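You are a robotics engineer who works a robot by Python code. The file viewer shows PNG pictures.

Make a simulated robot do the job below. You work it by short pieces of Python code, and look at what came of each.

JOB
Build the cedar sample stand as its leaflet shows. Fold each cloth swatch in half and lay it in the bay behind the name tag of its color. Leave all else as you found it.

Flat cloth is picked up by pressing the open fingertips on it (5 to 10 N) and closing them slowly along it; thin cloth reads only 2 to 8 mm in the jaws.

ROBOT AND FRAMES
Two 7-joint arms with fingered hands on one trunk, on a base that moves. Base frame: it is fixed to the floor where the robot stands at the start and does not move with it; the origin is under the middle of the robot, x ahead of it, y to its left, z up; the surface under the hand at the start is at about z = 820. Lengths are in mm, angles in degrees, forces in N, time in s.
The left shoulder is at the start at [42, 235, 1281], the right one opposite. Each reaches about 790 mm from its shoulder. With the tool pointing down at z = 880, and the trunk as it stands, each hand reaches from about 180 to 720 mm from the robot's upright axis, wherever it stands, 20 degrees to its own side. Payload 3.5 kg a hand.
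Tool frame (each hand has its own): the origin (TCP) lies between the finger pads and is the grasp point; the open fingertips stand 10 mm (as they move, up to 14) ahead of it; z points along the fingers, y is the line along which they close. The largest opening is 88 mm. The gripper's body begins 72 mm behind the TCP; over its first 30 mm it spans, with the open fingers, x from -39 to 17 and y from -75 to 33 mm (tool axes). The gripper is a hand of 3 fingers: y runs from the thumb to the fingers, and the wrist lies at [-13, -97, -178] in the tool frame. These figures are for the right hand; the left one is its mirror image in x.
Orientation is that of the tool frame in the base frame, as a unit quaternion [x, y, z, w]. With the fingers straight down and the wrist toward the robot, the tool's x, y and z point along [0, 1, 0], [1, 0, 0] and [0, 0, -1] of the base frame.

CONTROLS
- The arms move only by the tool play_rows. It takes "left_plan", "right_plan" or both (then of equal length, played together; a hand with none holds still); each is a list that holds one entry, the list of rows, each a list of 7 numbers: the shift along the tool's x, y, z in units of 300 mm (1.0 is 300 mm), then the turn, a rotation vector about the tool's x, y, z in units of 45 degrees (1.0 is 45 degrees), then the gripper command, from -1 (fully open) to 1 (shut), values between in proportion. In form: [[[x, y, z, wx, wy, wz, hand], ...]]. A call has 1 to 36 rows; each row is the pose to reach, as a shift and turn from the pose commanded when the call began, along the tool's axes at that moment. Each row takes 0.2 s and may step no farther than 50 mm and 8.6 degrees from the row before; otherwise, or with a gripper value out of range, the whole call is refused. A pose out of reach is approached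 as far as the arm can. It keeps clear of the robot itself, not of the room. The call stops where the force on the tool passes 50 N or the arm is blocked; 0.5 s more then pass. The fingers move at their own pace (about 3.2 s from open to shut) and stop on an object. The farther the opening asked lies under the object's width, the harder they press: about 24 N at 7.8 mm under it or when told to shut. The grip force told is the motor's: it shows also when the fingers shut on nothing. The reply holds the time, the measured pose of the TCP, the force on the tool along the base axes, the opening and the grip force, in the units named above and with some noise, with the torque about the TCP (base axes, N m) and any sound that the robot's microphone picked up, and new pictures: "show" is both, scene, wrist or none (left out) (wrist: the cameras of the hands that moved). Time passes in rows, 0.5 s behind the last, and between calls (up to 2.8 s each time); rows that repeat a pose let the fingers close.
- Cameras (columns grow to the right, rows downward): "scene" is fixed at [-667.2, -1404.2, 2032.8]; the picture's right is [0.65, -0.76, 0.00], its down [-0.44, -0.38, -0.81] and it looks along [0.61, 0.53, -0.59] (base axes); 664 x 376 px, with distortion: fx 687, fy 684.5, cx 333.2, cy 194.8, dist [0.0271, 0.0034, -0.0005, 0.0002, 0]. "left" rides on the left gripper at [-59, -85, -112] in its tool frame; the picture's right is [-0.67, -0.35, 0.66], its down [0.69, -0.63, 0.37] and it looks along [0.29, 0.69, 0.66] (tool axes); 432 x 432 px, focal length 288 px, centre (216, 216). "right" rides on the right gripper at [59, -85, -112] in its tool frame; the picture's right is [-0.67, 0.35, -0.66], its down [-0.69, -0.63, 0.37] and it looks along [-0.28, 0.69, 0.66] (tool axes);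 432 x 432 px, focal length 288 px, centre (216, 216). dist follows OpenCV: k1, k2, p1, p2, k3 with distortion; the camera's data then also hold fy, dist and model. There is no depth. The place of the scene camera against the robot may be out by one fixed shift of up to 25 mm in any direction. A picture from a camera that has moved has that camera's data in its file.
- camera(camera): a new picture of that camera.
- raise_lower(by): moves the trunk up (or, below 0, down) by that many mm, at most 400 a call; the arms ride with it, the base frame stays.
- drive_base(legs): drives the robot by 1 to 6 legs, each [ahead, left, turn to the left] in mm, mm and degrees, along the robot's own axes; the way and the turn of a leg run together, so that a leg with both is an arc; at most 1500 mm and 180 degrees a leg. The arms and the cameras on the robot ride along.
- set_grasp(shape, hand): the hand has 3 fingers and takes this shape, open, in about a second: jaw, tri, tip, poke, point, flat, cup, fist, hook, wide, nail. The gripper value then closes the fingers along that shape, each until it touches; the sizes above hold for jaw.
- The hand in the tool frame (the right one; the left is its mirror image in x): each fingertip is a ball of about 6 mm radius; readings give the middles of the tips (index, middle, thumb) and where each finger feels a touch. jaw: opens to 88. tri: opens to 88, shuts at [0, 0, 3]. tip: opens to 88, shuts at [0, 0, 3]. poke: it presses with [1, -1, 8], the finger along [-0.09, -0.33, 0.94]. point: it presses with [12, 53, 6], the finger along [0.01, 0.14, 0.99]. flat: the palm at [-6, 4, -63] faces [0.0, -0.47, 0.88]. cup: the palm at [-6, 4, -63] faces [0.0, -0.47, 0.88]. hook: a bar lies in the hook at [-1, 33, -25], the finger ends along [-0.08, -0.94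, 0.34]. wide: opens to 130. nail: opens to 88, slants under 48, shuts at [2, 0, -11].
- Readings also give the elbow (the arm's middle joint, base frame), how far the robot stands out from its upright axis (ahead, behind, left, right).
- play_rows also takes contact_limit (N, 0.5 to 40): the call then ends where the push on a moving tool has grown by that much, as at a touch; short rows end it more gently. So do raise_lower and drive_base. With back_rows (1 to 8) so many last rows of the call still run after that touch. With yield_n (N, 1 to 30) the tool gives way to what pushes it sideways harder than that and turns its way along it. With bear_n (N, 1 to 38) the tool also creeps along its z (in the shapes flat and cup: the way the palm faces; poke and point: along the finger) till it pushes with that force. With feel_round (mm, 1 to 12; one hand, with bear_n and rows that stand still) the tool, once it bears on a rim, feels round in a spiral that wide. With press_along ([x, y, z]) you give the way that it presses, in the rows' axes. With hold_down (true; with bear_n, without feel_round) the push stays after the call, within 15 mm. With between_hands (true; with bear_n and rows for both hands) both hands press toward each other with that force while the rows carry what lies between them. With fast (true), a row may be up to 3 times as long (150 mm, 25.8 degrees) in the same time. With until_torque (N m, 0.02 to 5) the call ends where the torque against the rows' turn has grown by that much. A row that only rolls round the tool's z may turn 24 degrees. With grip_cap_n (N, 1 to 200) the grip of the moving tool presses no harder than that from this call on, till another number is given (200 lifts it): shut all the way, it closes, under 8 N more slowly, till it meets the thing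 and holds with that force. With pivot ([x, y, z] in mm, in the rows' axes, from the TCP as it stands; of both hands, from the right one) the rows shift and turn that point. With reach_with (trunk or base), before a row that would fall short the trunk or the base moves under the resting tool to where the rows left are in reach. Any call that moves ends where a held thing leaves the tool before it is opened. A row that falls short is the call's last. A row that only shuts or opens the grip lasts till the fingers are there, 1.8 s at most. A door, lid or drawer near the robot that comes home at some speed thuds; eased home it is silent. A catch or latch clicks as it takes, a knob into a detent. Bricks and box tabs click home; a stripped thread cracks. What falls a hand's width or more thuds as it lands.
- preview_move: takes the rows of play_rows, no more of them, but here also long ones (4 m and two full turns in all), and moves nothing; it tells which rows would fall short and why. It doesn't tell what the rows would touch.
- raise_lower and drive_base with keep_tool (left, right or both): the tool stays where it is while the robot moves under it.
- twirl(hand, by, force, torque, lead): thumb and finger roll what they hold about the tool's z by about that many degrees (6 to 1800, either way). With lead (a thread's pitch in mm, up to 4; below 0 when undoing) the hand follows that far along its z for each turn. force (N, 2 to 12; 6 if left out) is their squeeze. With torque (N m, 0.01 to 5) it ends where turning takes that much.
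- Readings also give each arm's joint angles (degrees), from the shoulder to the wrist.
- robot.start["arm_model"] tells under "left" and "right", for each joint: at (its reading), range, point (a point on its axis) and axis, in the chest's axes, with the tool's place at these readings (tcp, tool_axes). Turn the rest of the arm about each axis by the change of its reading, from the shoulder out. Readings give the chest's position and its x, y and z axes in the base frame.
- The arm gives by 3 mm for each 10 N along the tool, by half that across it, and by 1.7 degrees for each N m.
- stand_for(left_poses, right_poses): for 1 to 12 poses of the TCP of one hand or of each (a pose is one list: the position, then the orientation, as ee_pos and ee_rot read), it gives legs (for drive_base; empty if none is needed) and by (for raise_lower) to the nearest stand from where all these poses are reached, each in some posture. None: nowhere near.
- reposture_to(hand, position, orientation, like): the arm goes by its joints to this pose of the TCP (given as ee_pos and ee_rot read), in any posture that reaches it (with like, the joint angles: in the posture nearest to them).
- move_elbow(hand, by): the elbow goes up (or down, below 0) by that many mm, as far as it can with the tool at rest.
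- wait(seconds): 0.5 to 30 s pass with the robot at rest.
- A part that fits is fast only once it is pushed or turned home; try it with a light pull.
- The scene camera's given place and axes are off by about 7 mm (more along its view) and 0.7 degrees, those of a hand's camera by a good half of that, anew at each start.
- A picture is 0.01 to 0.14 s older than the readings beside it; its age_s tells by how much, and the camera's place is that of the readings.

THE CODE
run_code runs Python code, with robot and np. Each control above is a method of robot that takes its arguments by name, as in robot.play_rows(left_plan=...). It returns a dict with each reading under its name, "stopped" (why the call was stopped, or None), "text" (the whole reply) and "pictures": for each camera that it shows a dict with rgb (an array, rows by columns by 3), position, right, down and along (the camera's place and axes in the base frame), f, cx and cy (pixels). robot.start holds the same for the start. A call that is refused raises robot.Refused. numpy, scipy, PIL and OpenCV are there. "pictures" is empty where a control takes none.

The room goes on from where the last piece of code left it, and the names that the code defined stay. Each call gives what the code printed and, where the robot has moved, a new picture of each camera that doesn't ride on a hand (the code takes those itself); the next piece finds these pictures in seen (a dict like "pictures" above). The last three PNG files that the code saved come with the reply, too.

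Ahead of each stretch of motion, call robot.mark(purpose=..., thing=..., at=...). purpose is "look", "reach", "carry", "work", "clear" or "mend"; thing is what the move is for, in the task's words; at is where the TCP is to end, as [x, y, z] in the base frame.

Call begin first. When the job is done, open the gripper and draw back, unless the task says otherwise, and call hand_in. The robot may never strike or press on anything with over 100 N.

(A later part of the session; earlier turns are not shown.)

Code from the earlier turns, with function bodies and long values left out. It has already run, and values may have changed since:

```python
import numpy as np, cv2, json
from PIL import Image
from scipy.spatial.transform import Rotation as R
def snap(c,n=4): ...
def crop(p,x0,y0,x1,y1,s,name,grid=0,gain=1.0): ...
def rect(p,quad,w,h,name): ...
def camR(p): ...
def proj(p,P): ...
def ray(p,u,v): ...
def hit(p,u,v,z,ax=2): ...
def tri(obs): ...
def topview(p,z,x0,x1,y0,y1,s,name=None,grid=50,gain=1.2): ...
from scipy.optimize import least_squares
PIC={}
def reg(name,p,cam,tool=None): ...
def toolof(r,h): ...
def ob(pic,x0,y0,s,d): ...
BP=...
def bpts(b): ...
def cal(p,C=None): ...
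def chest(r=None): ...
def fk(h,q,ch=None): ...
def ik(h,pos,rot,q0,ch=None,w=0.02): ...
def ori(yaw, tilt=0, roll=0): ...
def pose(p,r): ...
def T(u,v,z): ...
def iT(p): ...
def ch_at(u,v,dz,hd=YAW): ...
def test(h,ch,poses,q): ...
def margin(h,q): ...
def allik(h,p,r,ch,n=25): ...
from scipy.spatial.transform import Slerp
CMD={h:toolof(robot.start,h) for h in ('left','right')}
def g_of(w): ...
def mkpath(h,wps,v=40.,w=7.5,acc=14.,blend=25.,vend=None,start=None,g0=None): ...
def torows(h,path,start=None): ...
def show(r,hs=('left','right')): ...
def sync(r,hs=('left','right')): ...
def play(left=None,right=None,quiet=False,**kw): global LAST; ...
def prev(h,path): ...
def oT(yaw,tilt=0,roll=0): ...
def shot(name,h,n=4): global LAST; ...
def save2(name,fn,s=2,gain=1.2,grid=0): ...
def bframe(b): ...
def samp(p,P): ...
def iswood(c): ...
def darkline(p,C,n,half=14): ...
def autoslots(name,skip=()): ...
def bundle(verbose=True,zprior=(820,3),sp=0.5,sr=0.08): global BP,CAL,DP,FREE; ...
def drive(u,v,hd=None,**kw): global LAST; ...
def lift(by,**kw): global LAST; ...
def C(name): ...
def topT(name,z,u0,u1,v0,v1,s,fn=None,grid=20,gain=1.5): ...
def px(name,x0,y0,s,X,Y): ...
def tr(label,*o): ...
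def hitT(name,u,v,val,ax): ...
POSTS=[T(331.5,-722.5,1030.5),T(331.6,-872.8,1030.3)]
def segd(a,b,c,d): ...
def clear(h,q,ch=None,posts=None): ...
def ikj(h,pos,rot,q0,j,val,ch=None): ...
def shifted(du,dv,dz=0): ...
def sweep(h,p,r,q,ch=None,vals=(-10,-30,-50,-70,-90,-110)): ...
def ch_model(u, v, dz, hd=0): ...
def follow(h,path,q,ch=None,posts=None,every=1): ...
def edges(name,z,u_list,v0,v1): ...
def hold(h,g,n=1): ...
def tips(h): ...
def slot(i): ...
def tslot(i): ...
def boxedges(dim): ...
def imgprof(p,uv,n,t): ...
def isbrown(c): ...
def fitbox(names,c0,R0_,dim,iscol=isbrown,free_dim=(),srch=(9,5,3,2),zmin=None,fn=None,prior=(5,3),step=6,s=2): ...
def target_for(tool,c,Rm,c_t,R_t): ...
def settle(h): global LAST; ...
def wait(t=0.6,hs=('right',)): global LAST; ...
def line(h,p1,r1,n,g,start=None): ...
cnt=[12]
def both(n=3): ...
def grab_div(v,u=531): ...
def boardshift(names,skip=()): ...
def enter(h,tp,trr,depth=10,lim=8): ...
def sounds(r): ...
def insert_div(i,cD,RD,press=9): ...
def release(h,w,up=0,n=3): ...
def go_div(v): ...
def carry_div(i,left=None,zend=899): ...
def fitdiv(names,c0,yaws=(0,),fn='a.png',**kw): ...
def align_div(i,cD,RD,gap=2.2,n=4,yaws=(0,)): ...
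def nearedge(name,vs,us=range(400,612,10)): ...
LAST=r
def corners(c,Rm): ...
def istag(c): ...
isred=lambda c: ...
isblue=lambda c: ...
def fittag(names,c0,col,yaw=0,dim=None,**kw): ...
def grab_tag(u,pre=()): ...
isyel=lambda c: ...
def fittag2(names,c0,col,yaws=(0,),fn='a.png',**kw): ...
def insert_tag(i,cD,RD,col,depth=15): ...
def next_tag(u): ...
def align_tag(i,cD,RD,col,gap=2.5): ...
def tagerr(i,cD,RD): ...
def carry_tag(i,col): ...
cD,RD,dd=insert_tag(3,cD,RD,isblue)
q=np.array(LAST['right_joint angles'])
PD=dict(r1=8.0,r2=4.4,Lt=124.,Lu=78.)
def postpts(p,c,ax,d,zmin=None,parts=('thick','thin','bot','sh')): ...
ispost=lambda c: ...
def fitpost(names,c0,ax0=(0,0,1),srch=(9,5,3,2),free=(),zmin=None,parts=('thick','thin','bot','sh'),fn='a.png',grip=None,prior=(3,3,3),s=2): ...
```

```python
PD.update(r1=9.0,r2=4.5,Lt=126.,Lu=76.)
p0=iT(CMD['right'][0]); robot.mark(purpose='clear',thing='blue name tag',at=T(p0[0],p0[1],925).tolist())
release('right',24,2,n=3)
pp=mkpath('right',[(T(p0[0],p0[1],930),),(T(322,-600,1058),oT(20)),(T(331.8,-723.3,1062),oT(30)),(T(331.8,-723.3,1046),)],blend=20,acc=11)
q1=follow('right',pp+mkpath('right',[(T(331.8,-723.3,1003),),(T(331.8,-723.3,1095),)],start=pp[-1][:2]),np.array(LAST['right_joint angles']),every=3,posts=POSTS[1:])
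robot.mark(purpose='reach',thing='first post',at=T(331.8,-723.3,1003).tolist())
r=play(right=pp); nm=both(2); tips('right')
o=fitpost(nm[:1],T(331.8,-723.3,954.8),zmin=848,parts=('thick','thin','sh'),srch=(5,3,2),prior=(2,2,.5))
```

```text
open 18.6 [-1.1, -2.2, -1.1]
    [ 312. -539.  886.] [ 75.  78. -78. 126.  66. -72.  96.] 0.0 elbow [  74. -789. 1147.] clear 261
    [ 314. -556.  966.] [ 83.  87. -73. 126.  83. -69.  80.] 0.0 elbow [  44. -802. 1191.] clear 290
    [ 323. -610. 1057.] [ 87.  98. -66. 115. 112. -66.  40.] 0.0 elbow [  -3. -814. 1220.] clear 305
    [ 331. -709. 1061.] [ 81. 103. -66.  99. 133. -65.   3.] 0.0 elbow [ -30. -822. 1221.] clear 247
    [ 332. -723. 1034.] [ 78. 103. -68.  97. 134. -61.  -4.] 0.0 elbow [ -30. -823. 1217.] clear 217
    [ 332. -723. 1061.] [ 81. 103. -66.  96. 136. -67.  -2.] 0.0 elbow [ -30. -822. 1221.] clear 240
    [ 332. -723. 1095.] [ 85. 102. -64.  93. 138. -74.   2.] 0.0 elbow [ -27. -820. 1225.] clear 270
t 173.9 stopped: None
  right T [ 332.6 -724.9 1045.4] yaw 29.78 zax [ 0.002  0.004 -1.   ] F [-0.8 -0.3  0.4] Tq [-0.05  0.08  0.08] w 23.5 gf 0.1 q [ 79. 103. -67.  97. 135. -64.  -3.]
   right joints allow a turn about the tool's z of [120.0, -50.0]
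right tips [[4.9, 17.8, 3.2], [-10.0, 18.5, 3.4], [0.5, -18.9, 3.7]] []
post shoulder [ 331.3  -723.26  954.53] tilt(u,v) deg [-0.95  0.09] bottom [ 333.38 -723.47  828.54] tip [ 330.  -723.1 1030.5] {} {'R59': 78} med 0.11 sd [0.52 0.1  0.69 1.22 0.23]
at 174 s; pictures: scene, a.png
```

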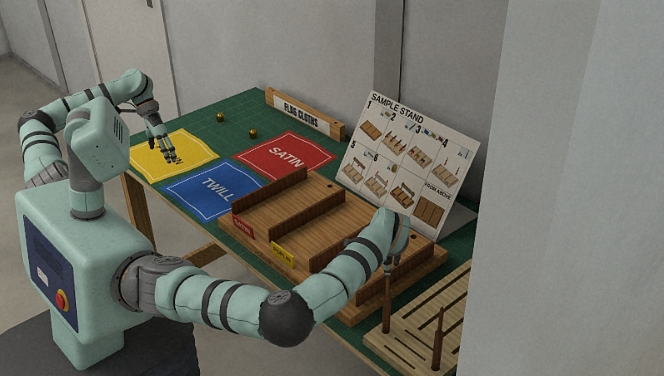

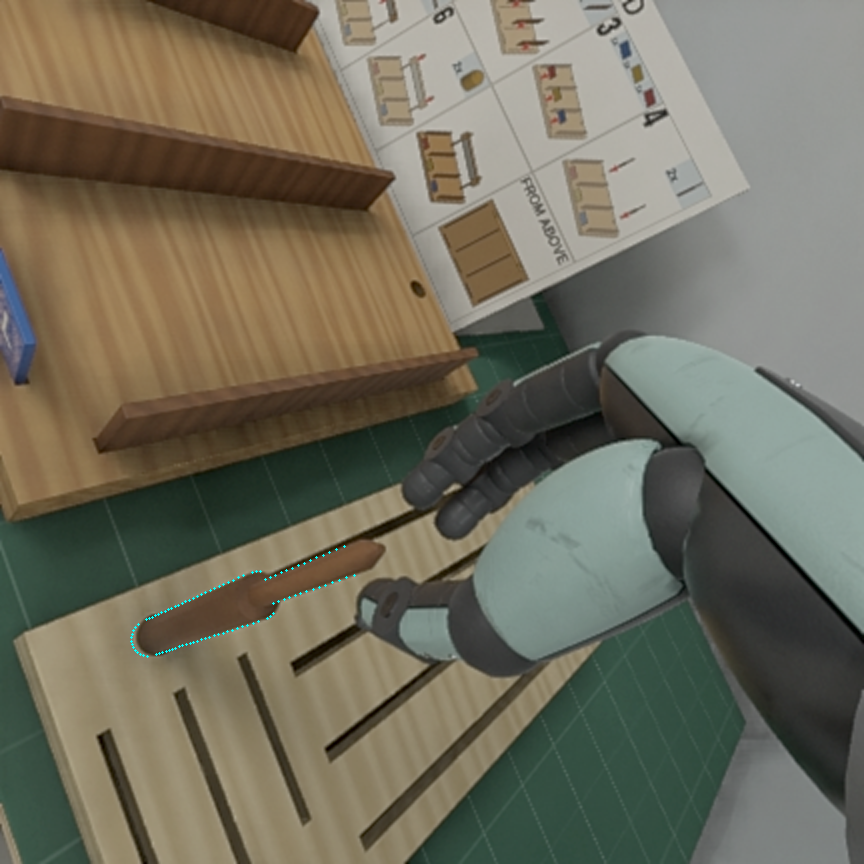

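```python
def grab_post(P,z=1003,yaw=30,pre=()):
    sync(LAST); rr=oT(yaw); g=T(P[0],P[1],z)-rr.apply([-1.3,1.5,0])
    robot.mark(purpose='reach',thing='post',at=g.tolist())
    pth=mkpath('right',list(pre)+[(g+[0,0,38],rr),(g,rr)],v=36 if pre else 16,acc=8,blend=8)
    r=play(right=pth+[(g,rr,1.0)]*3,grip_cap_n=6); tips('right'); return r
grab_post((331.8,-723.3))
nm=both(2); o=fitpost(nm[:1]+['S0'][:0],T(331.8,-723.3,954.8),zmin=848,parts=('thick','thin','sh'),srch=(5,3,2),prior=(2,2,.5),fn='b.png')
```

```text
t 176.9 stopped: None
  right T [ 329.7 -722.7 1002.3] yaw 30.35 zax [ 0.     0.004 -1.   ] F [-0.1  0.4  0.9] Tq [-0.35  0.    0.21] w 0.3 gf 3.7 q [ 74. 103. -68.  99. 132. -55.  -7.]
   left_mean force [0.26, 2.74, -1.84]
   right_mean force [-0.18, 0.47, 0.88]
   right_touch [[3.2, 4.0, 3.2], [-5.1, 1.5, 2.5], [-0.8, -2.4, 1.9]]
   right joints allow a turn about the tool's z of [120.0, -60.0]
right tips [[6.0, 5.6, 4.6], [-8.4, 4.3, 3.5], [0.7, -8.5, 2.4]] [('right_touch', [[3.2, 4.0, 3.2], [-5.1, 1.5, 2.5], [-0.8, -2.4, 1.9]])]
post shoulder [ 331.41 -724.12  954.44] tilt(u,v) deg [0.19 0.17] bottom [ 331.   -724.49  828.44] tip [ 331.7 -723.9 1030.4] {} {'R60': 70} med 0.12 sd [0.62 0.12 0.75 1.39 0.27]
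at 177 s; pictures: scene, b.png
```

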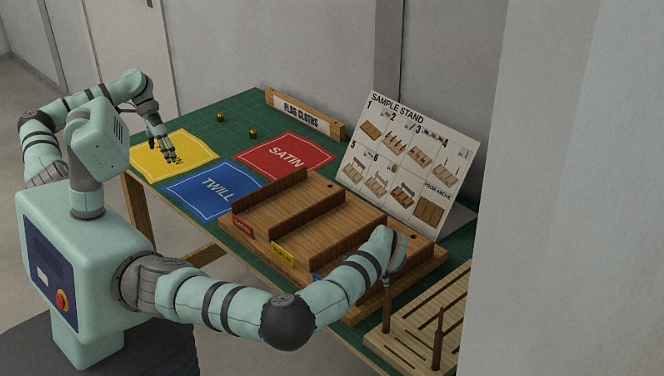

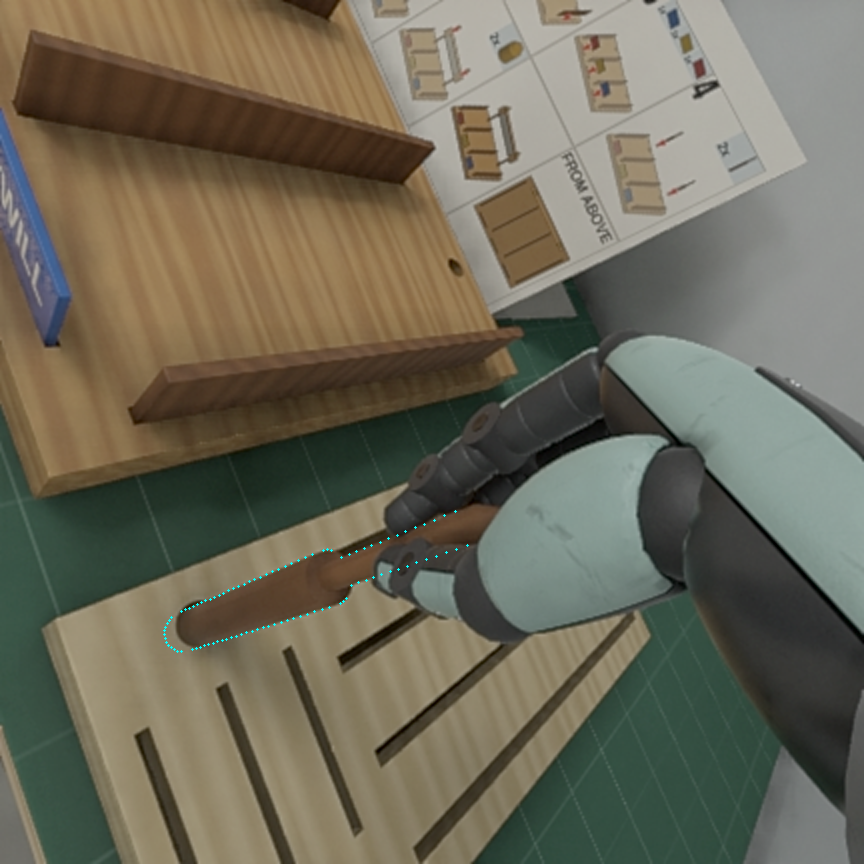

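```python
sync(LAST); p0,r0=CMD['right']
robot.mark(purpose='carry',thing='first post',at=T(634,-203,1035).tolist())
r=play(right=mkpath('right',[(p0+[0,0,88],)],v=20,acc=5)); tips('right')
nm=both(2); shot('S2','scene',4)
o=fitpost(nm+['S2'],T(331.6,-723.8,954.6+88),srch=(12,7,4,2),free=('Lt',),prior=(3,3,2))
print(iT(toolof(LAST,'right')[0]))
```

```text
t 178.9 stopped: None
  right T [ 330.6 -722.6 1090.7] yaw 30.26 zax [-0.002  0.005 -1.   ] F [-1.  -0.  -1.7] Tq [ 0.08 -0.14 -0.01] w 0.8 gf 4.1 q [ 82. 103. -62.  94. 138. -73.   2.]
   right_touch [[1.9, 3.7, 2.6], [-4.5, 1.0, 3.3], [0.1, -3.1, 3.3]]
   right joints allow a turn about the tool's z of [120.0, -40.0]
right tips [[4.7, 6.8, 2.4], [-8.4, 4.3, 3.5], [0.7, -8.5, 2.4]] [('right_touch', [[1.9, 3.7, 2.6], [-4.5, 1.0, 3.3], [0.1, -3.1, 3.3]])]
post shoulder [ 331.39 -723.96 1042.04] tilt(u,v) deg [ 1.18 -0.26] bottom [ 328.78 -723.37  915.01] tip [ 333.  -724.3 1118. ] {'Lt': np.float64(127.05)} {'R61': 91, 'L61': 92, 'S2': 85} med 0.24 sd [0.18 0.06 0.82 0.23 0.1  0.93]
[ 330.6 -722.6 1090.7]
at 179 s; pictures: scene
```

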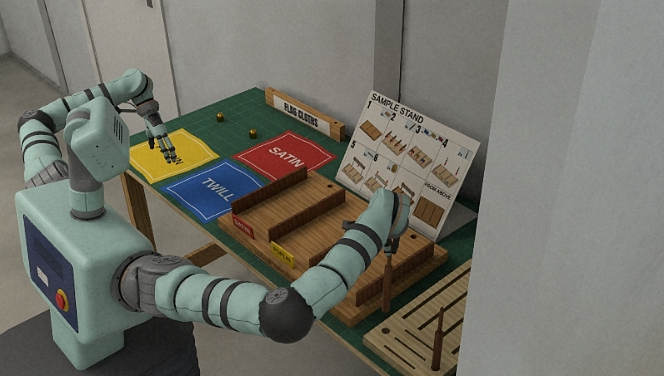

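```python
PD['Lt']=127.3
HL=iT(bpts(BP)['hL']); HR=iT(bpts(BP)['hR']); print(HL,HR)
r=drive(5,-300)
def inhand_bottom(o): 
    p,rr=toolof(LAST,'right'); return rr.inv().apply(o[0]-o[1]*PD['Lt']-p)
off=oT(30.26).inv().apply(T(328.8,-723.4,915)-T(330.6,-722.6,1090.7))
rr=oT(30); end=T(HL[0],HL[1],BP['zt']+7)-rr.apply(off)
pth=mkpath('right',[(T(560,-480,1095),rr),(end+T(-10,-10,60),),(end+[0,0,30],),(end,)],blend=18,acc=7,v=36)
pl=mkpath('left',[(T(500,90,1000),oT(-50))],v=20,w=4)
prev('right',pth)
r=play(right=pth,left=pl); wait(0.6); tips('right')
nm=both(3)
o=fitpost(nm,T(HL[0],HL[1],BP['zt']+7+127.3),srch=(14,8,4,2),prior=(5,5,1.5))
```

```text
[ 633.9 -203.1  850.7] [ 634.1 -539.5  850.7]
t 181.0 stopped: None
  left T [431.7 102.1 995.8] yaw -89.41 zax [ 0.002 -0.002 -1.   ] F [-0.7  0.2 -0.2] Tq [ 0.06 -0.08 -0.18] w 87.5 gf 0.0 q [  37.   90.  -18.   91.  162. -108.  -42.]
  right T [ 509.3 -717.7 1090.5] yaw 30.61 zax [ 0.     0.004 -1.   ] F [-1.1 -2.3  1.3] Tq [0.24 0.08 0.16] w 0.8 gf 4.2 q [ 82. 103. -62.  95. 138. -73.   2.]
   right_touch [[1.8, 3.7, 3.3], [-6.0, 1.5, 3.2], [-1.4, -3.0, 2.8]]
robot T [   0.7 -301.7    0. ] -5.8 chest [  25.3 -302.7 1129.8] [0.9816, -0.0979, -0.1641]
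right 21 every row is in reach
right fingertips at the last pose, as now bent (base frame): [[616.0, -259.0, 1030.0], [619.0, -273.0, 1030.0], [604.0, -270.0, 1031.0]]
t 185.7 stopped: None
  left T [499.9  90.9 999.7] yaw -50.17 zax [ 0.001  0.003 -1.   ] F [-0.1  0.5 -1. ] Tq [-0.17  0.02 -0.19] w 87.5 gf 0.0 q [ 41.  90. -22.  95. 136. -79. -14.]
  right T [ 636.6 -200.9 1033.2] yaw 30.10 zax [ 0.002 -0.001 -1.   ] F [-2.3 -1.4  1.2] Tq [ 0.11 -0.09  0.17] w 0.5 gf 6.1 q [107.  19. -73.  55.  98. -74.  53.]
   right_touch [[2.0, 3.5, 2.9], [-5.9, 2.9, 3.0], [-1.2, -3.3, 1.6]]
   left joints allow a turn about the tool's z of [50.0, -130.0]
   right joints allow a turn about the tool's z of [50.0, -40.0]
t 186.3 stopped: None
  right T [ 635.8 -201.  1033.5] yaw 30.10 zax [ 0.002 -0.001 -1.   ] F [-0.9 -2.1  2.5] Tq [0.03 0.22 0.13] w 0.5 gf 6.4 q [108.  20. -74.  55.  99. -72.  53.]
   left_mean force [0.29, 0.57, -1.09]
   right_mean force [-1.51, -1.57, 1.54]
   right_touch [[1.2, 4.1, 3.3], [-6.7, 3.1, 2.8], [-0.8, -2.6, 1.8]]
right tips [[4.8, 5.1, 2.6], [-9.8, 5.5, 3.9], [0.2, -7.3, 2.4]] [('right_touch', [[1.2, 4.1, 3.3], [-6.7, 3.1, 2.8], [-0.8, -2.6, 1.8]])]
post shoulder [ 636.02 -203.92  984.28] tilt(u,v) deg [5.38 1.19] bottom [ 624.07 -206.56  857.57] tip [ 643.2 -202.3 1059.9] {} {'R62': 89, 'L62': 91} med 0.2 sd [0.12 0.06 0.23 0.15 0.1 ]
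at 186 s; pictures: scene, a.png
```

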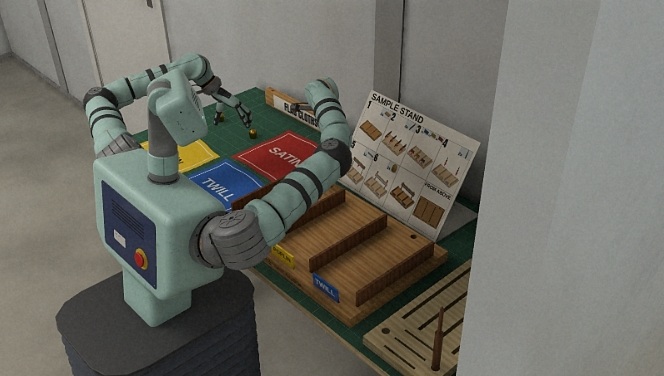

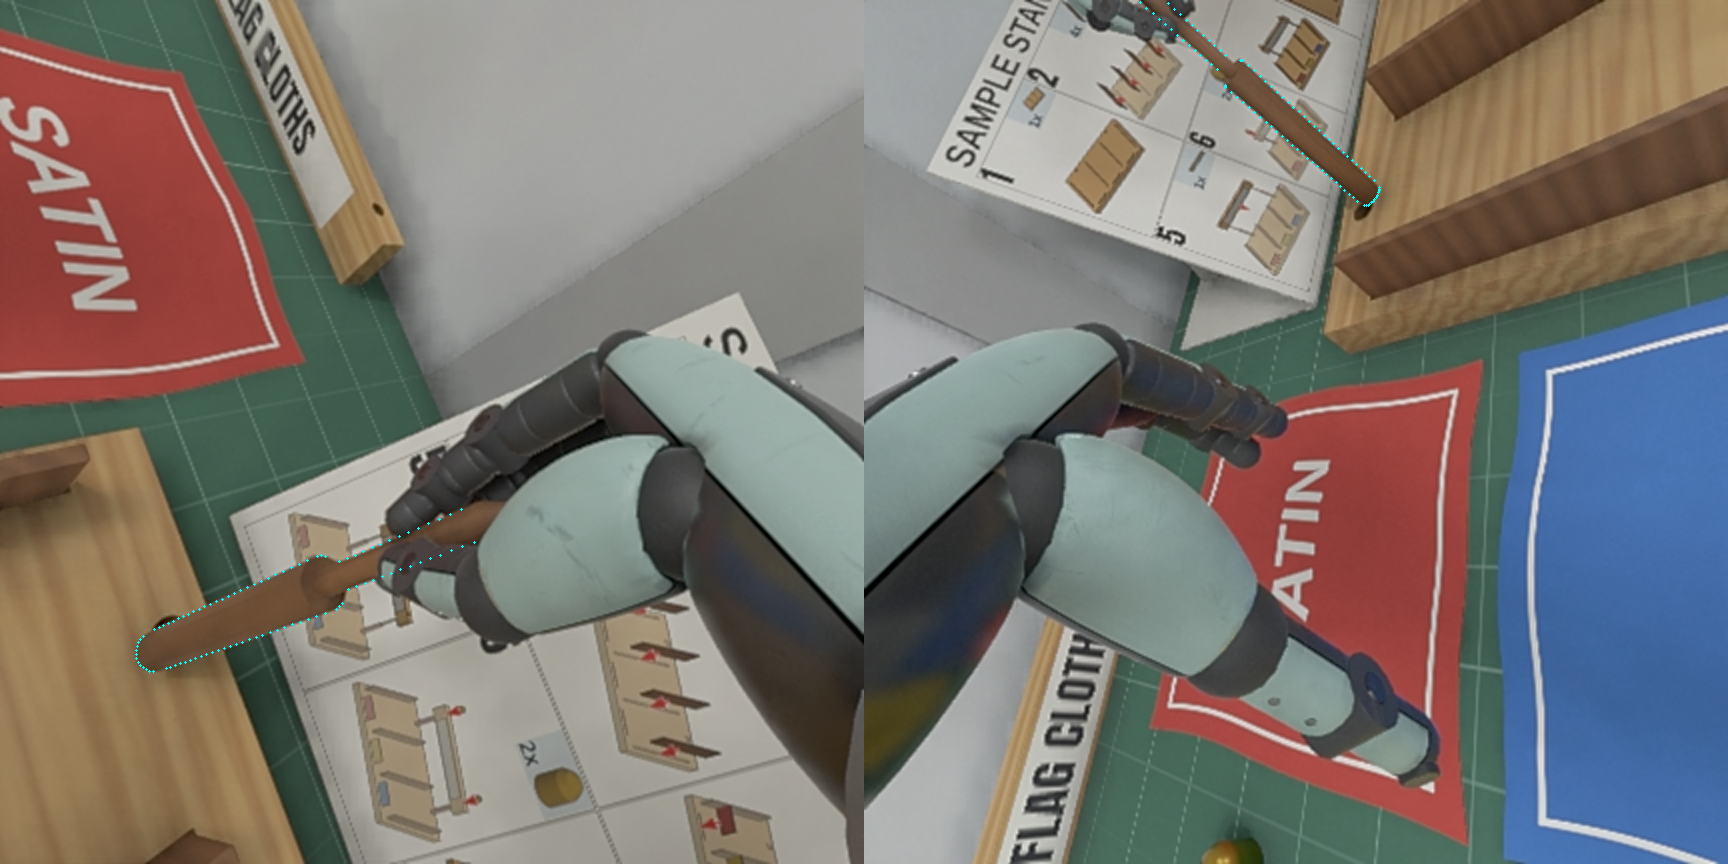

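```python
def rot_between(a,b):
    v=np.cross(a,b); return R.from_rotvec(v/max(np.linalg.norm(v),1e-9)*np.arcsin(np.clip(np.linalg.norm(v),0,1)))
def align_post(H,o,gap=3,frac=1.0,n=5):
    sync(LAST); p0,r0=CMD['right']; bot=o[0]-o[1]*PD['Lt']; D=R.from_rotvec(rot_between(o[1],np.array([0,0,1.])).as_rotvec()*frac)
    tp=T(H[0],H[1],BP['zt']+gap)+D.apply(p0-bot); trr=D*r0
    sl=Slerp([0,1],R.concatenate([r0,trr])); f=(1-np.cos(np.pi*np.arange(1,n+1)/n))/2
    r=play(right=[(p0+(tp-p0)*x,sl(x),1.0) for x in f]+[(tp,trr,1.0)]*2); tips('right'); nm=both(3)
    return fitpost(nm,T(H[0],H[1],BP['zt']+gap+127.3),D.apply(o[1]),srch=(12,8,4,2),prior=(5,5,1.5))
o=align_post(HL,o)
nm=[f'R{cnt[0]}',f'L{cnt[0]}']
crop(PIC[nm[0]],50,280,130,350,10,'b.png',0,1.4); crop(PIC[nm[1]],215,70,285,130,10,'c.png',0,1.4)
```

```text
t 188.3 stopped: None
  right T [ 628.3 -202.  1030.2] yaw 30.20 zax [ 0.089  0.02  -0.996] F [-0.5 -2.   0.2] Tq [ 0.12  0.01 -0.01] w 0.0 gf 6.0 q [107.  24. -77.  66.  90. -68.  61.]
   left_mean force [0.65, 0.41, -1.23]
   right_mean force [-0.84, -1.5, 0.81]
   right_touch [[2.1, 3.6, 2.4], [-6.3, 3.2, 2.6], [-0.7, -3.0, 3.4]]
   right joints allow a turn about the tool's z of [60.0, -60.0]
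right tips [[6.7, 6.1, 2.6], [-10.1, 4.1, 3.5], [0.2, -7.3, 2.4]] [('right_touch', [[2.1, 3.6, 2.4], [-6.3, 3.2, 2.6], [-0.7, -3.0, 3.4]])]
post shoulder [ 633.66 -203.14  979.97] tilt(u,v) deg [-0.73 -0.75] bottom [ 635.28 -201.49  852.69] tip [ 632.7 -204.1 1056. ] {} {'R63': 86, 'L63': 89} med 0.22 sd [0.13 0.07 0.27 0.17 0.11]
at 188 s; pictures: scene, a.png, b.png, c.png
```

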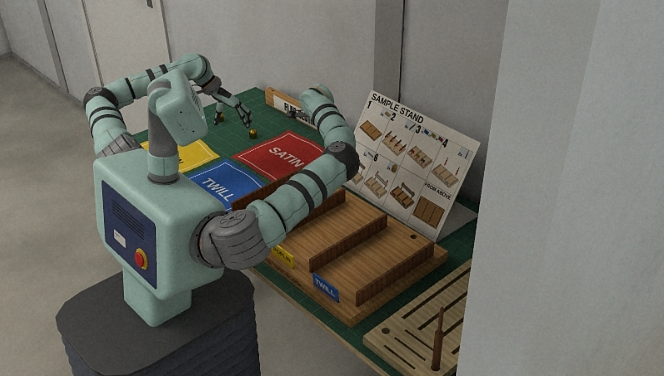

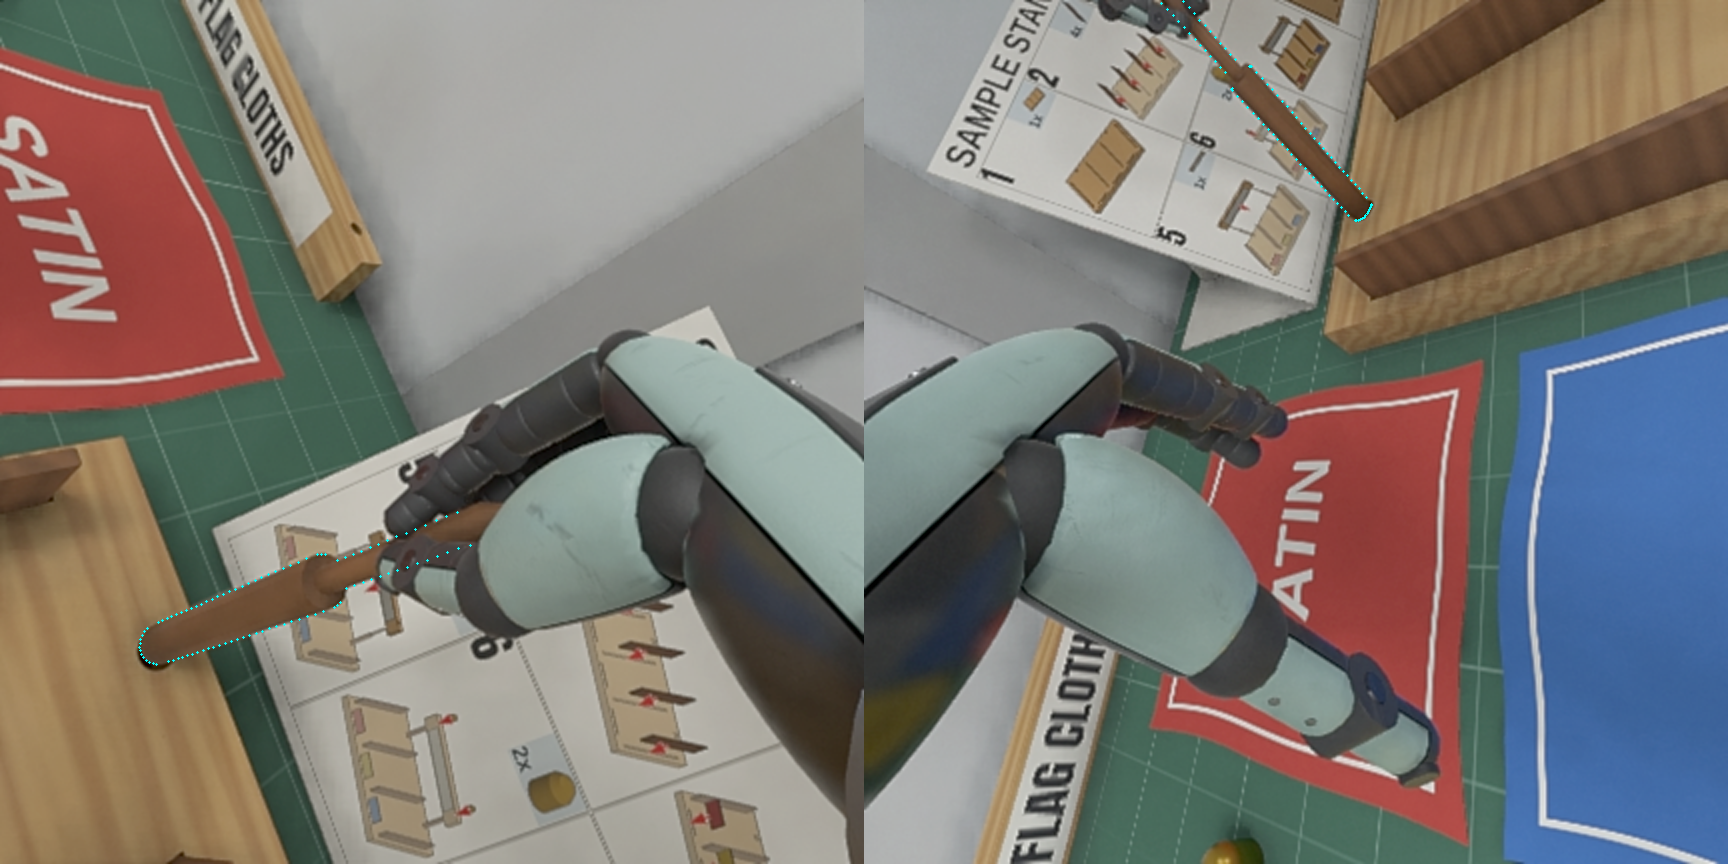

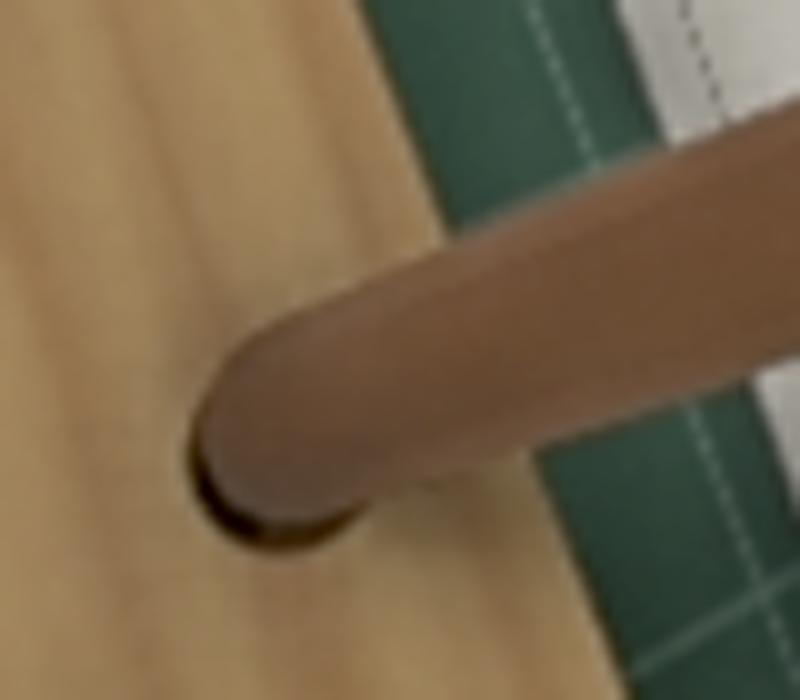

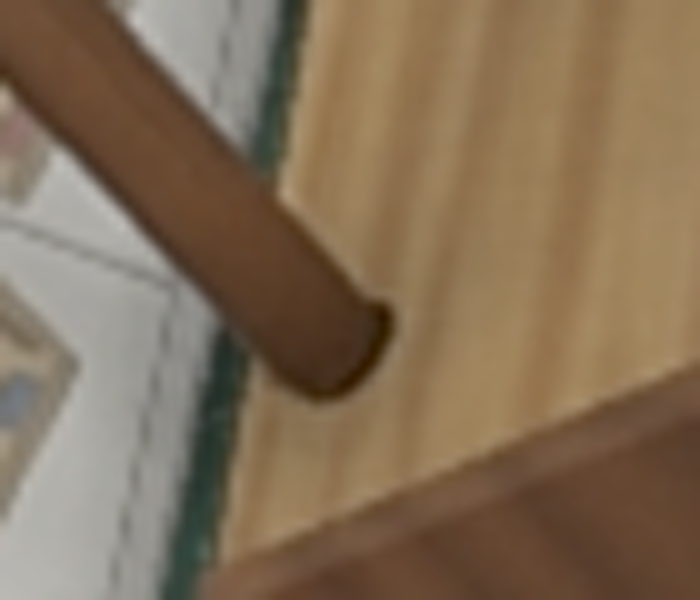

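```python
def insert_post(H,o):
    sync(LAST); p0,r0=CMD['right']; bot=o[0]-o[1]*PD['Lt']; tp=p0+T(H[0],H[1],BP['zt'])-bot; gap=p0[2]-tp[2]
    robot.mark(purpose='work',thing='post into its hole',at=(tp-[0,0,18]).tolist())
    rows=[(tp+[0,0,d],r0,1.0) for d in (max(gap-.5,1.5),1,-2,-5,-8,-11)]
    r=play(right=rows,contact_limit=5)
    if not r['stopped'] and r['right_ee_pos'][2]<tp[2]-8.5:
        r=play(right=line('right',tp-[0,0,23],r0,4,1.0)+[(tp-[0,0,23],r0,1.0)]); print(sounds(r))
    tips('right'); nm=both(3)
    return fitpost(nm,o[0]+toolof(r,'right')[0]-p0,srch=(8,4,2),prior=(3,3,3),zmin=853,parts=('thick','thin','sh'))
o=insert_post(HL,o)
```

```text
t 189.9 stopped: None
  right T [ 627.4 -204.6 1016.6] yaw 30.04 zax [ 0.089  0.02  -0.996] F [-1.7 -1.   1. ] Tq [-0.02 -0.19  0.  ] w 0.0 gf 6.4 q [106.  24. -77.  67.  88. -67.  62.]
   right_touch [[2.0, 4.5, 3.0], [-6.0, 3.4, 3.5], [-1.4, -2.4, 2.8]]
   right joints allow a turn about the tool's z of [60.0, -60.0]
t 191.0 stopped: None
  right T [ 627.6 -204.2 1004.9] yaw 30.05 zax [ 0.091  0.021 -0.996] F [-1.7 -0.8  0.4] Tq [-0.12 -0.14  0.02] w 0.0 gf 6.0 q [105.  24. -78.  68.  87. -66.  62.]
   right_touch [[2.0, 3.4, 2.7], [-6.4, 3.3, 2.9], [-1.6, -1.8, 3.7]]
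   right joints allow a turn about the tool's z of [60.0, -60.0]
[]
right tips [[6.7, 6.1, 2.6], [-10.1, 4.1, 3.5], [0.2, -7.3, 2.4]] [('right_touch', [[2.0, 3.4, 2.7], [-6.4, 3.3, 2.9], [-1.6, -1.8, 3.7]])]
post shoulder [ 633.16 -205.27  956.21] tilt(u,v) deg [-1.11 -0.87] bottom [ 635.63 -203.34  828.95] tip [ 631.7 -206.4 1032.2] {} {'R64': 67, 'L64': 74} med 0.22 sd [0.12 0.06 0.4  0.28 0.14]
at 191 s; pictures: scene, a.png
```

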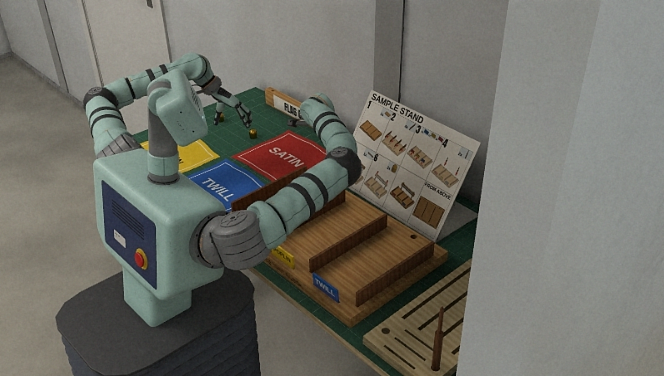

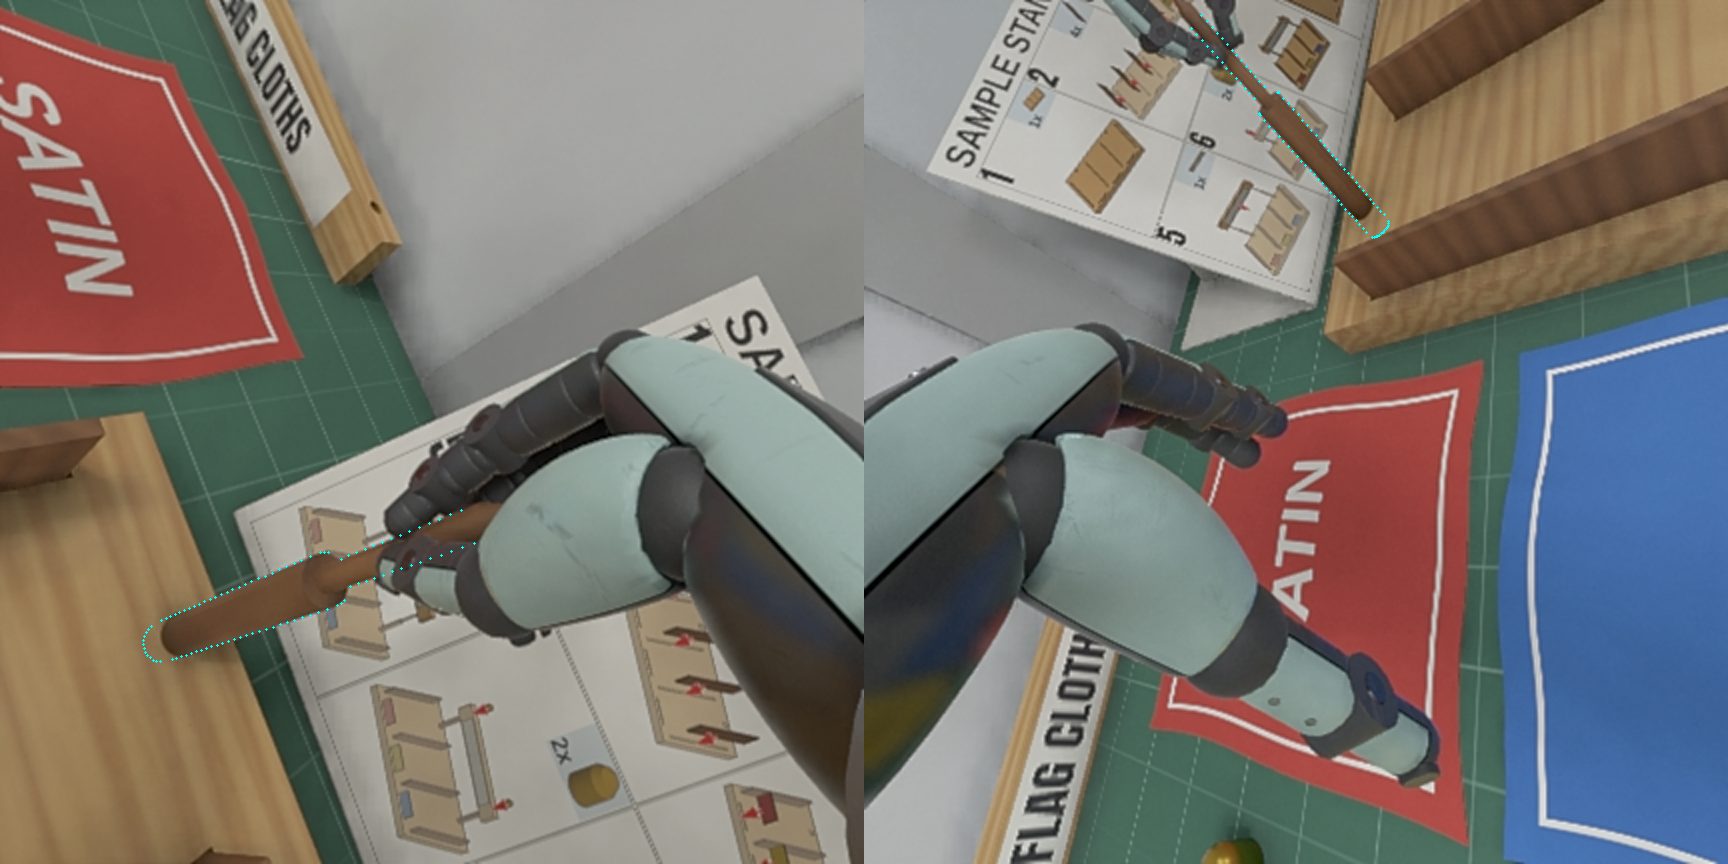

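```python
p0,r0=CMD['right']
r=play(right=line('right',p0+T(1.5,2.3,-8.5),r0,4,1.0)+[(p0+T(1.5,2.3,-8.5),r0,1.0)]); print(sounds(r)); tips('right'); nm=both(3)
o=fitpost(nm,o[0]+toolof(r,'right')[0]-p0,srch=(8,4,2),prior=(3,3,3),zmin=853,parts=('thick','thin','sh'))
```

```text
t 192.1 stopped: None
  right T [ 628.9 -202.2  999.6] yaw 30.05 zax [ 0.092  0.022 -0.995] F [-1.2 -3.4  7.8] Tq [0.21 0.02 0.14] w 0.0 gf 6.0 q [104.  23. -78.  66.  86. -66.  62.]
   right_touch [[2.1, 3.9, 2.6], [-6.5, 2.9, 3.7], [-1.1, -1.5, 2.9]]
   right joints allow a turn about the tool's z of [60.0, -60.0]
[]
right tips [[6.2, 5.7, 2.4], [-10.7, 4.4, 3.1], [1.9, -6.5, 1.9]] [('right_touch', [[2.1, 3.9, 2.6], [-6.5, 2.9, 3.7], [-1.1, -1.5, 2.9]])]
post shoulder [ 633.9  -203.72  952.94] tilt(u,v) deg [-0.75 -0.14] bottom [ 635.56 -203.41  825.65] tip [ 632.9 -203.9 1028.9] {} {'R65': 66, 'L65': 72} med 0.2 sd [0.13 0.06 0.38 0.29 0.12]
at 192 s; pictures: scene, a.png
```

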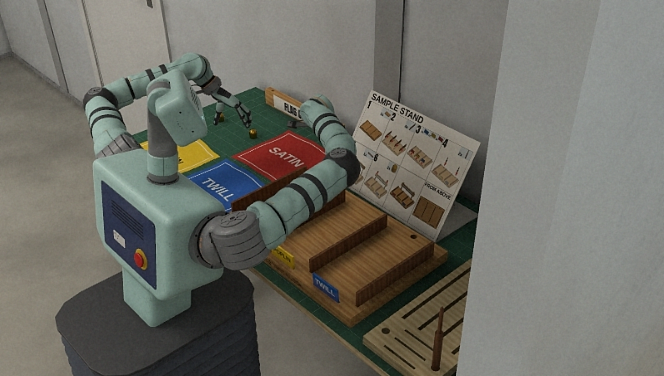

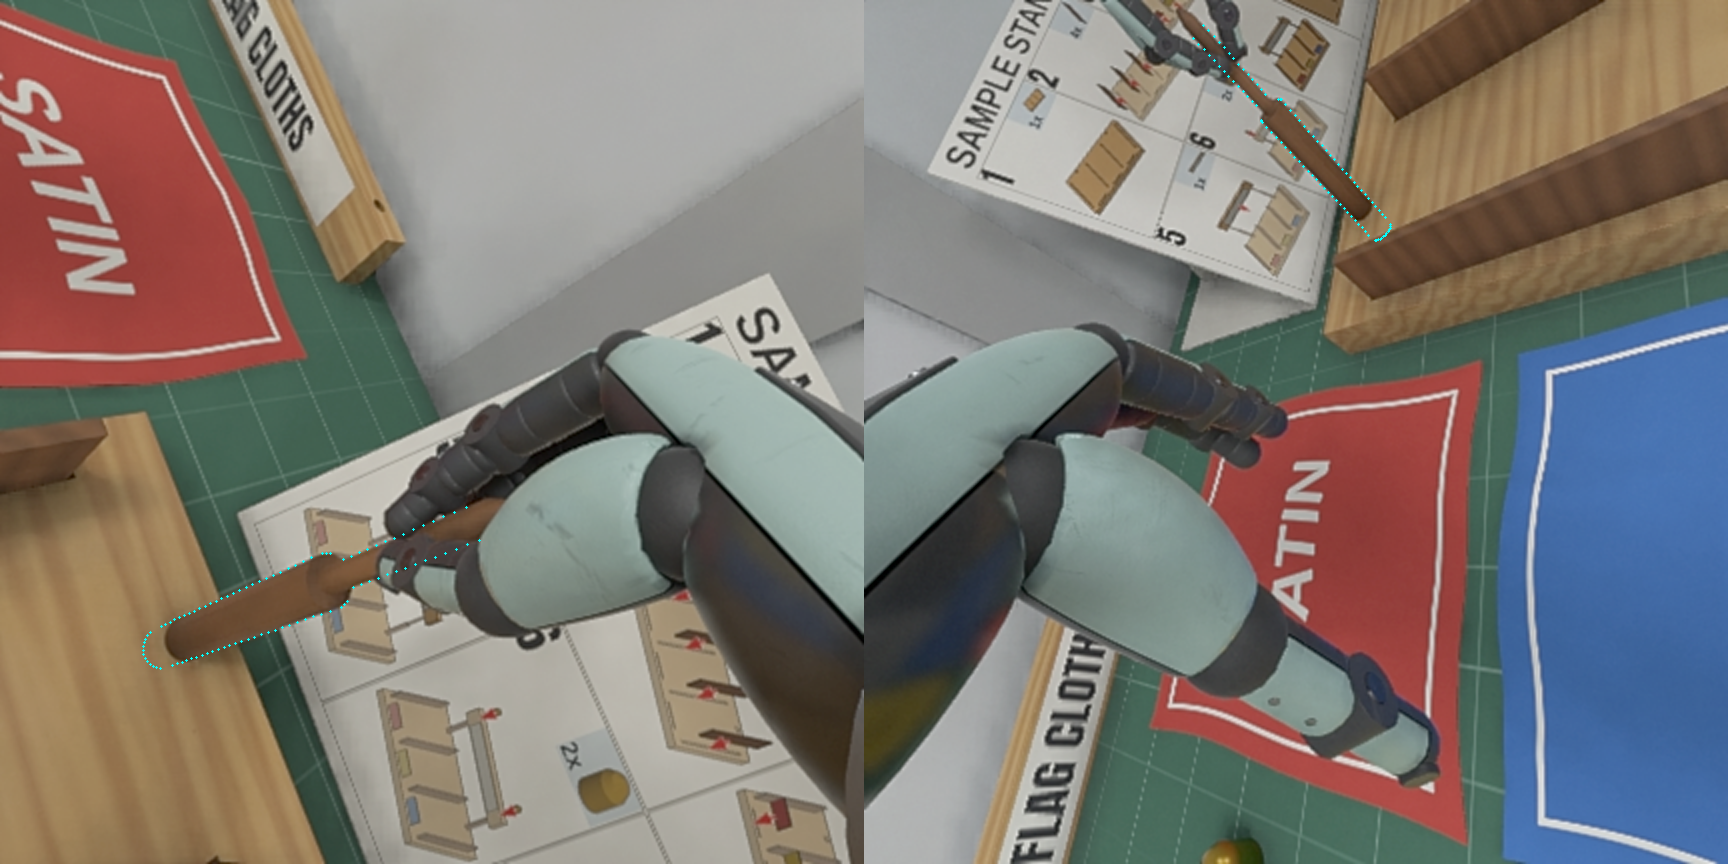

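```python
p0=iT(CMD['right'][0]); robot.mark(purpose='clear',thing='first post',at=T(p0[0]+3,p0[1],1062).tolist())
release('right',26,3,n=4)
grab_post((331.8,-873.1),pre=[(T(p0[0]+4,p0[1]+1,1066),),(T(590,-330,1075),oT(30)),(T(345,-850,1068),)])
nm=both(2); o=fitpost(nm[:1],T(331.8,-873.1,954.8),zmin=848,parts=('thick','thin','sh'),srch=(5,3,2),prior=(2,2,.5),fn='b.png')
```

```text
open 27.8 [-0.4, 0.0, -1.0]
t 202.1 stopped: None
  right T [ 330.3 -872.3 1000.8] yaw 29.94 zax [ 0.008 -0.002 -1.   ] F [-2.5 -0.7  0.3] Tq [-0.11 -0.28 -0.03] w 0.0 gf 6.1 q [  91.  133. -100.   98.  159.  -65.  -46.]
   left_mean force [0.91, 1.81, 1.48]
   right_mean force [-0.22, -0.72, -0.39]
   right_touch [[1.3, 4.2, 5.3], [-4.7, -0.1, 2.5], [0.2, -4.0, 1.6]]
   right joints allow a turn about the tool's z of [50.0, -30.0]
right tips [[4.6, 6.7, 4.7], [-10.1, 1.3, 2.4], [-1.0, -8.5, 2.6]] [('right_touch', [[1.3, 4.2, 5.3], [-4.7, -0.1, 2.5], [0.2, -4.0, 1.6]])]
post shoulder [ 331.36 -873.94  954.05] tilt(u,v) deg [-0.98  0.39] bottom [ 333.55 -874.8   826.78] tip [ 330.1 -873.4 1030. ] {} {'R66': 68} med 0.12 sd [0.78 0.16 1.03 1.67 0.31]
at 202 s; pictures: scene, b.png
```

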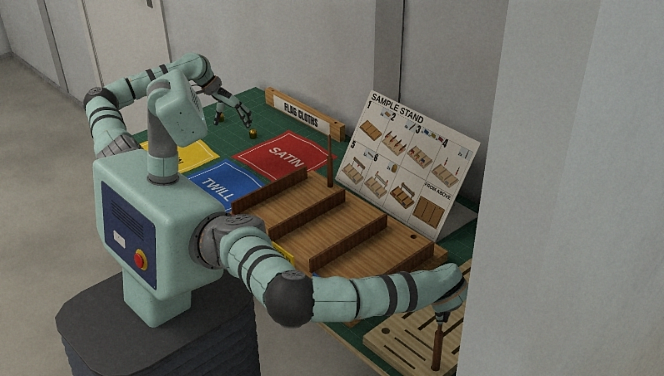

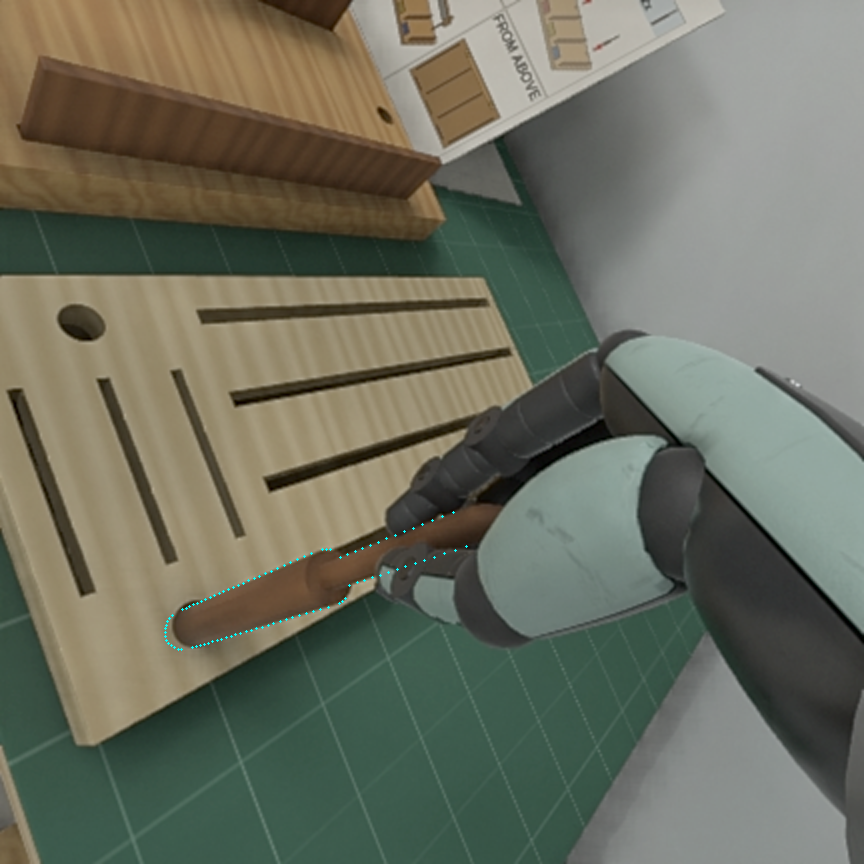

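```python
sync(LAST); p0,r0=CMD['right']
rr=oT(30,2.5); end=T(HR[0],HR[1],BP['zt']+8+173.3)+T(-2,-1,0)
robot.mark(purpose='carry',thing='second post',at=end.tolist())
pth=mkpath('right',[(p0+[0,0,60],),(T(400,-800,1095),),(T(615,-560,1095),rr),(end+[0,0,35],),(end,)],blend=16,acc=6,v=32)
r=play(right=pth); wait(0.6); tips('right')
nm=both(3); shot('S3','scene',4)
def gripprior():
    p,rr=toolof(LAST,'right'); t=np.array(LAST['right_touch']); return (p+rr.apply([-1.5,0.6,3]),43.0,(.8,.8,.5))
o=fitpost(nm[:1],T(HR[0],HR[1],BP['zt']+8+127.3),srch=(16,9,4,2),prior=(8,8,3),grip=gripprior())
_=fitpost([nm[0],'S3'],o[0],o[1],srch=(4,2),prior=(8,8,3),grip=gripprior(),fn=None)
print(proj(C(nm[1]),T(*HR)))
```

```text
t 207.3 stopped: None
  right T [ 632.  -540.3 1032.1] yaw 30.03 zax [ 0.035  0.025 -0.999] F [-1.3 -1.9  0.6] Tq [ 0.11 -0.19  0.26] w 0.0 gf 6.0 q [ 94.  71. -74.  86. 112. -61.  23.]
   right_touch [[2.4, 3.9, 4.0], [-5.0, 1.2, 2.3], [0.5, -3.6, 2.8]]
   right joints allow a turn about the tool's z of [130.0, -70.0]
t 207.9 stopped: None
  right T [ 632.  -540.3 1032.1] yaw 30.03 zax [ 0.035  0.025 -0.999] F [-1.4 -2.   0.7] Tq [ 0.11 -0.19  0.25] w 0.0 gf 6.0 q [ 94.  71. -74.  86. 112. -61.  23.]
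   left_mean force [-0.16, 1.21, -0.75]
   right_mean force [-1.58, -1.82, 0.58]
   right_touch [[2.0, 3.8, 4.5], [-5.2, 1.5, 3.0], [0.5, -3.6, 2.2]]
right tips [[4.6, 6.7, 4.7], [-9.6, -0.4, 4.5], [-0.6, -8.2, 1.9]] [('right_touch', [[2.0, 3.8, 4.5], [-5.2, 1.5, 3.0], [0.5, -3.6, 2.2]])]
post shoulder [ 633.98 -541.66  992.19] tilt(u,v) deg [ 2.68 -0.4 ] bottom [ 628.03 -540.78  865.03] tip [ 637.5 -542.2 1068.1] {} {'R67': 88} med 0.24 sd [1.06 0.19 1.31 0.7  0.15]
post shoulder [ 633.63 -541.6   986.41] tilt(u,v) deg [ 1.6  -0.29] bottom [ 630.07 -540.96  859.16] tip [ 635.8 -542.  1062.4] {} {'R67': 88, 'S3': 29} med 0.2 sd [0.9  0.17 0.58 0.78 0.16]
[270.4 -31.8]
at 208 s; pictures: scene, a.png
```

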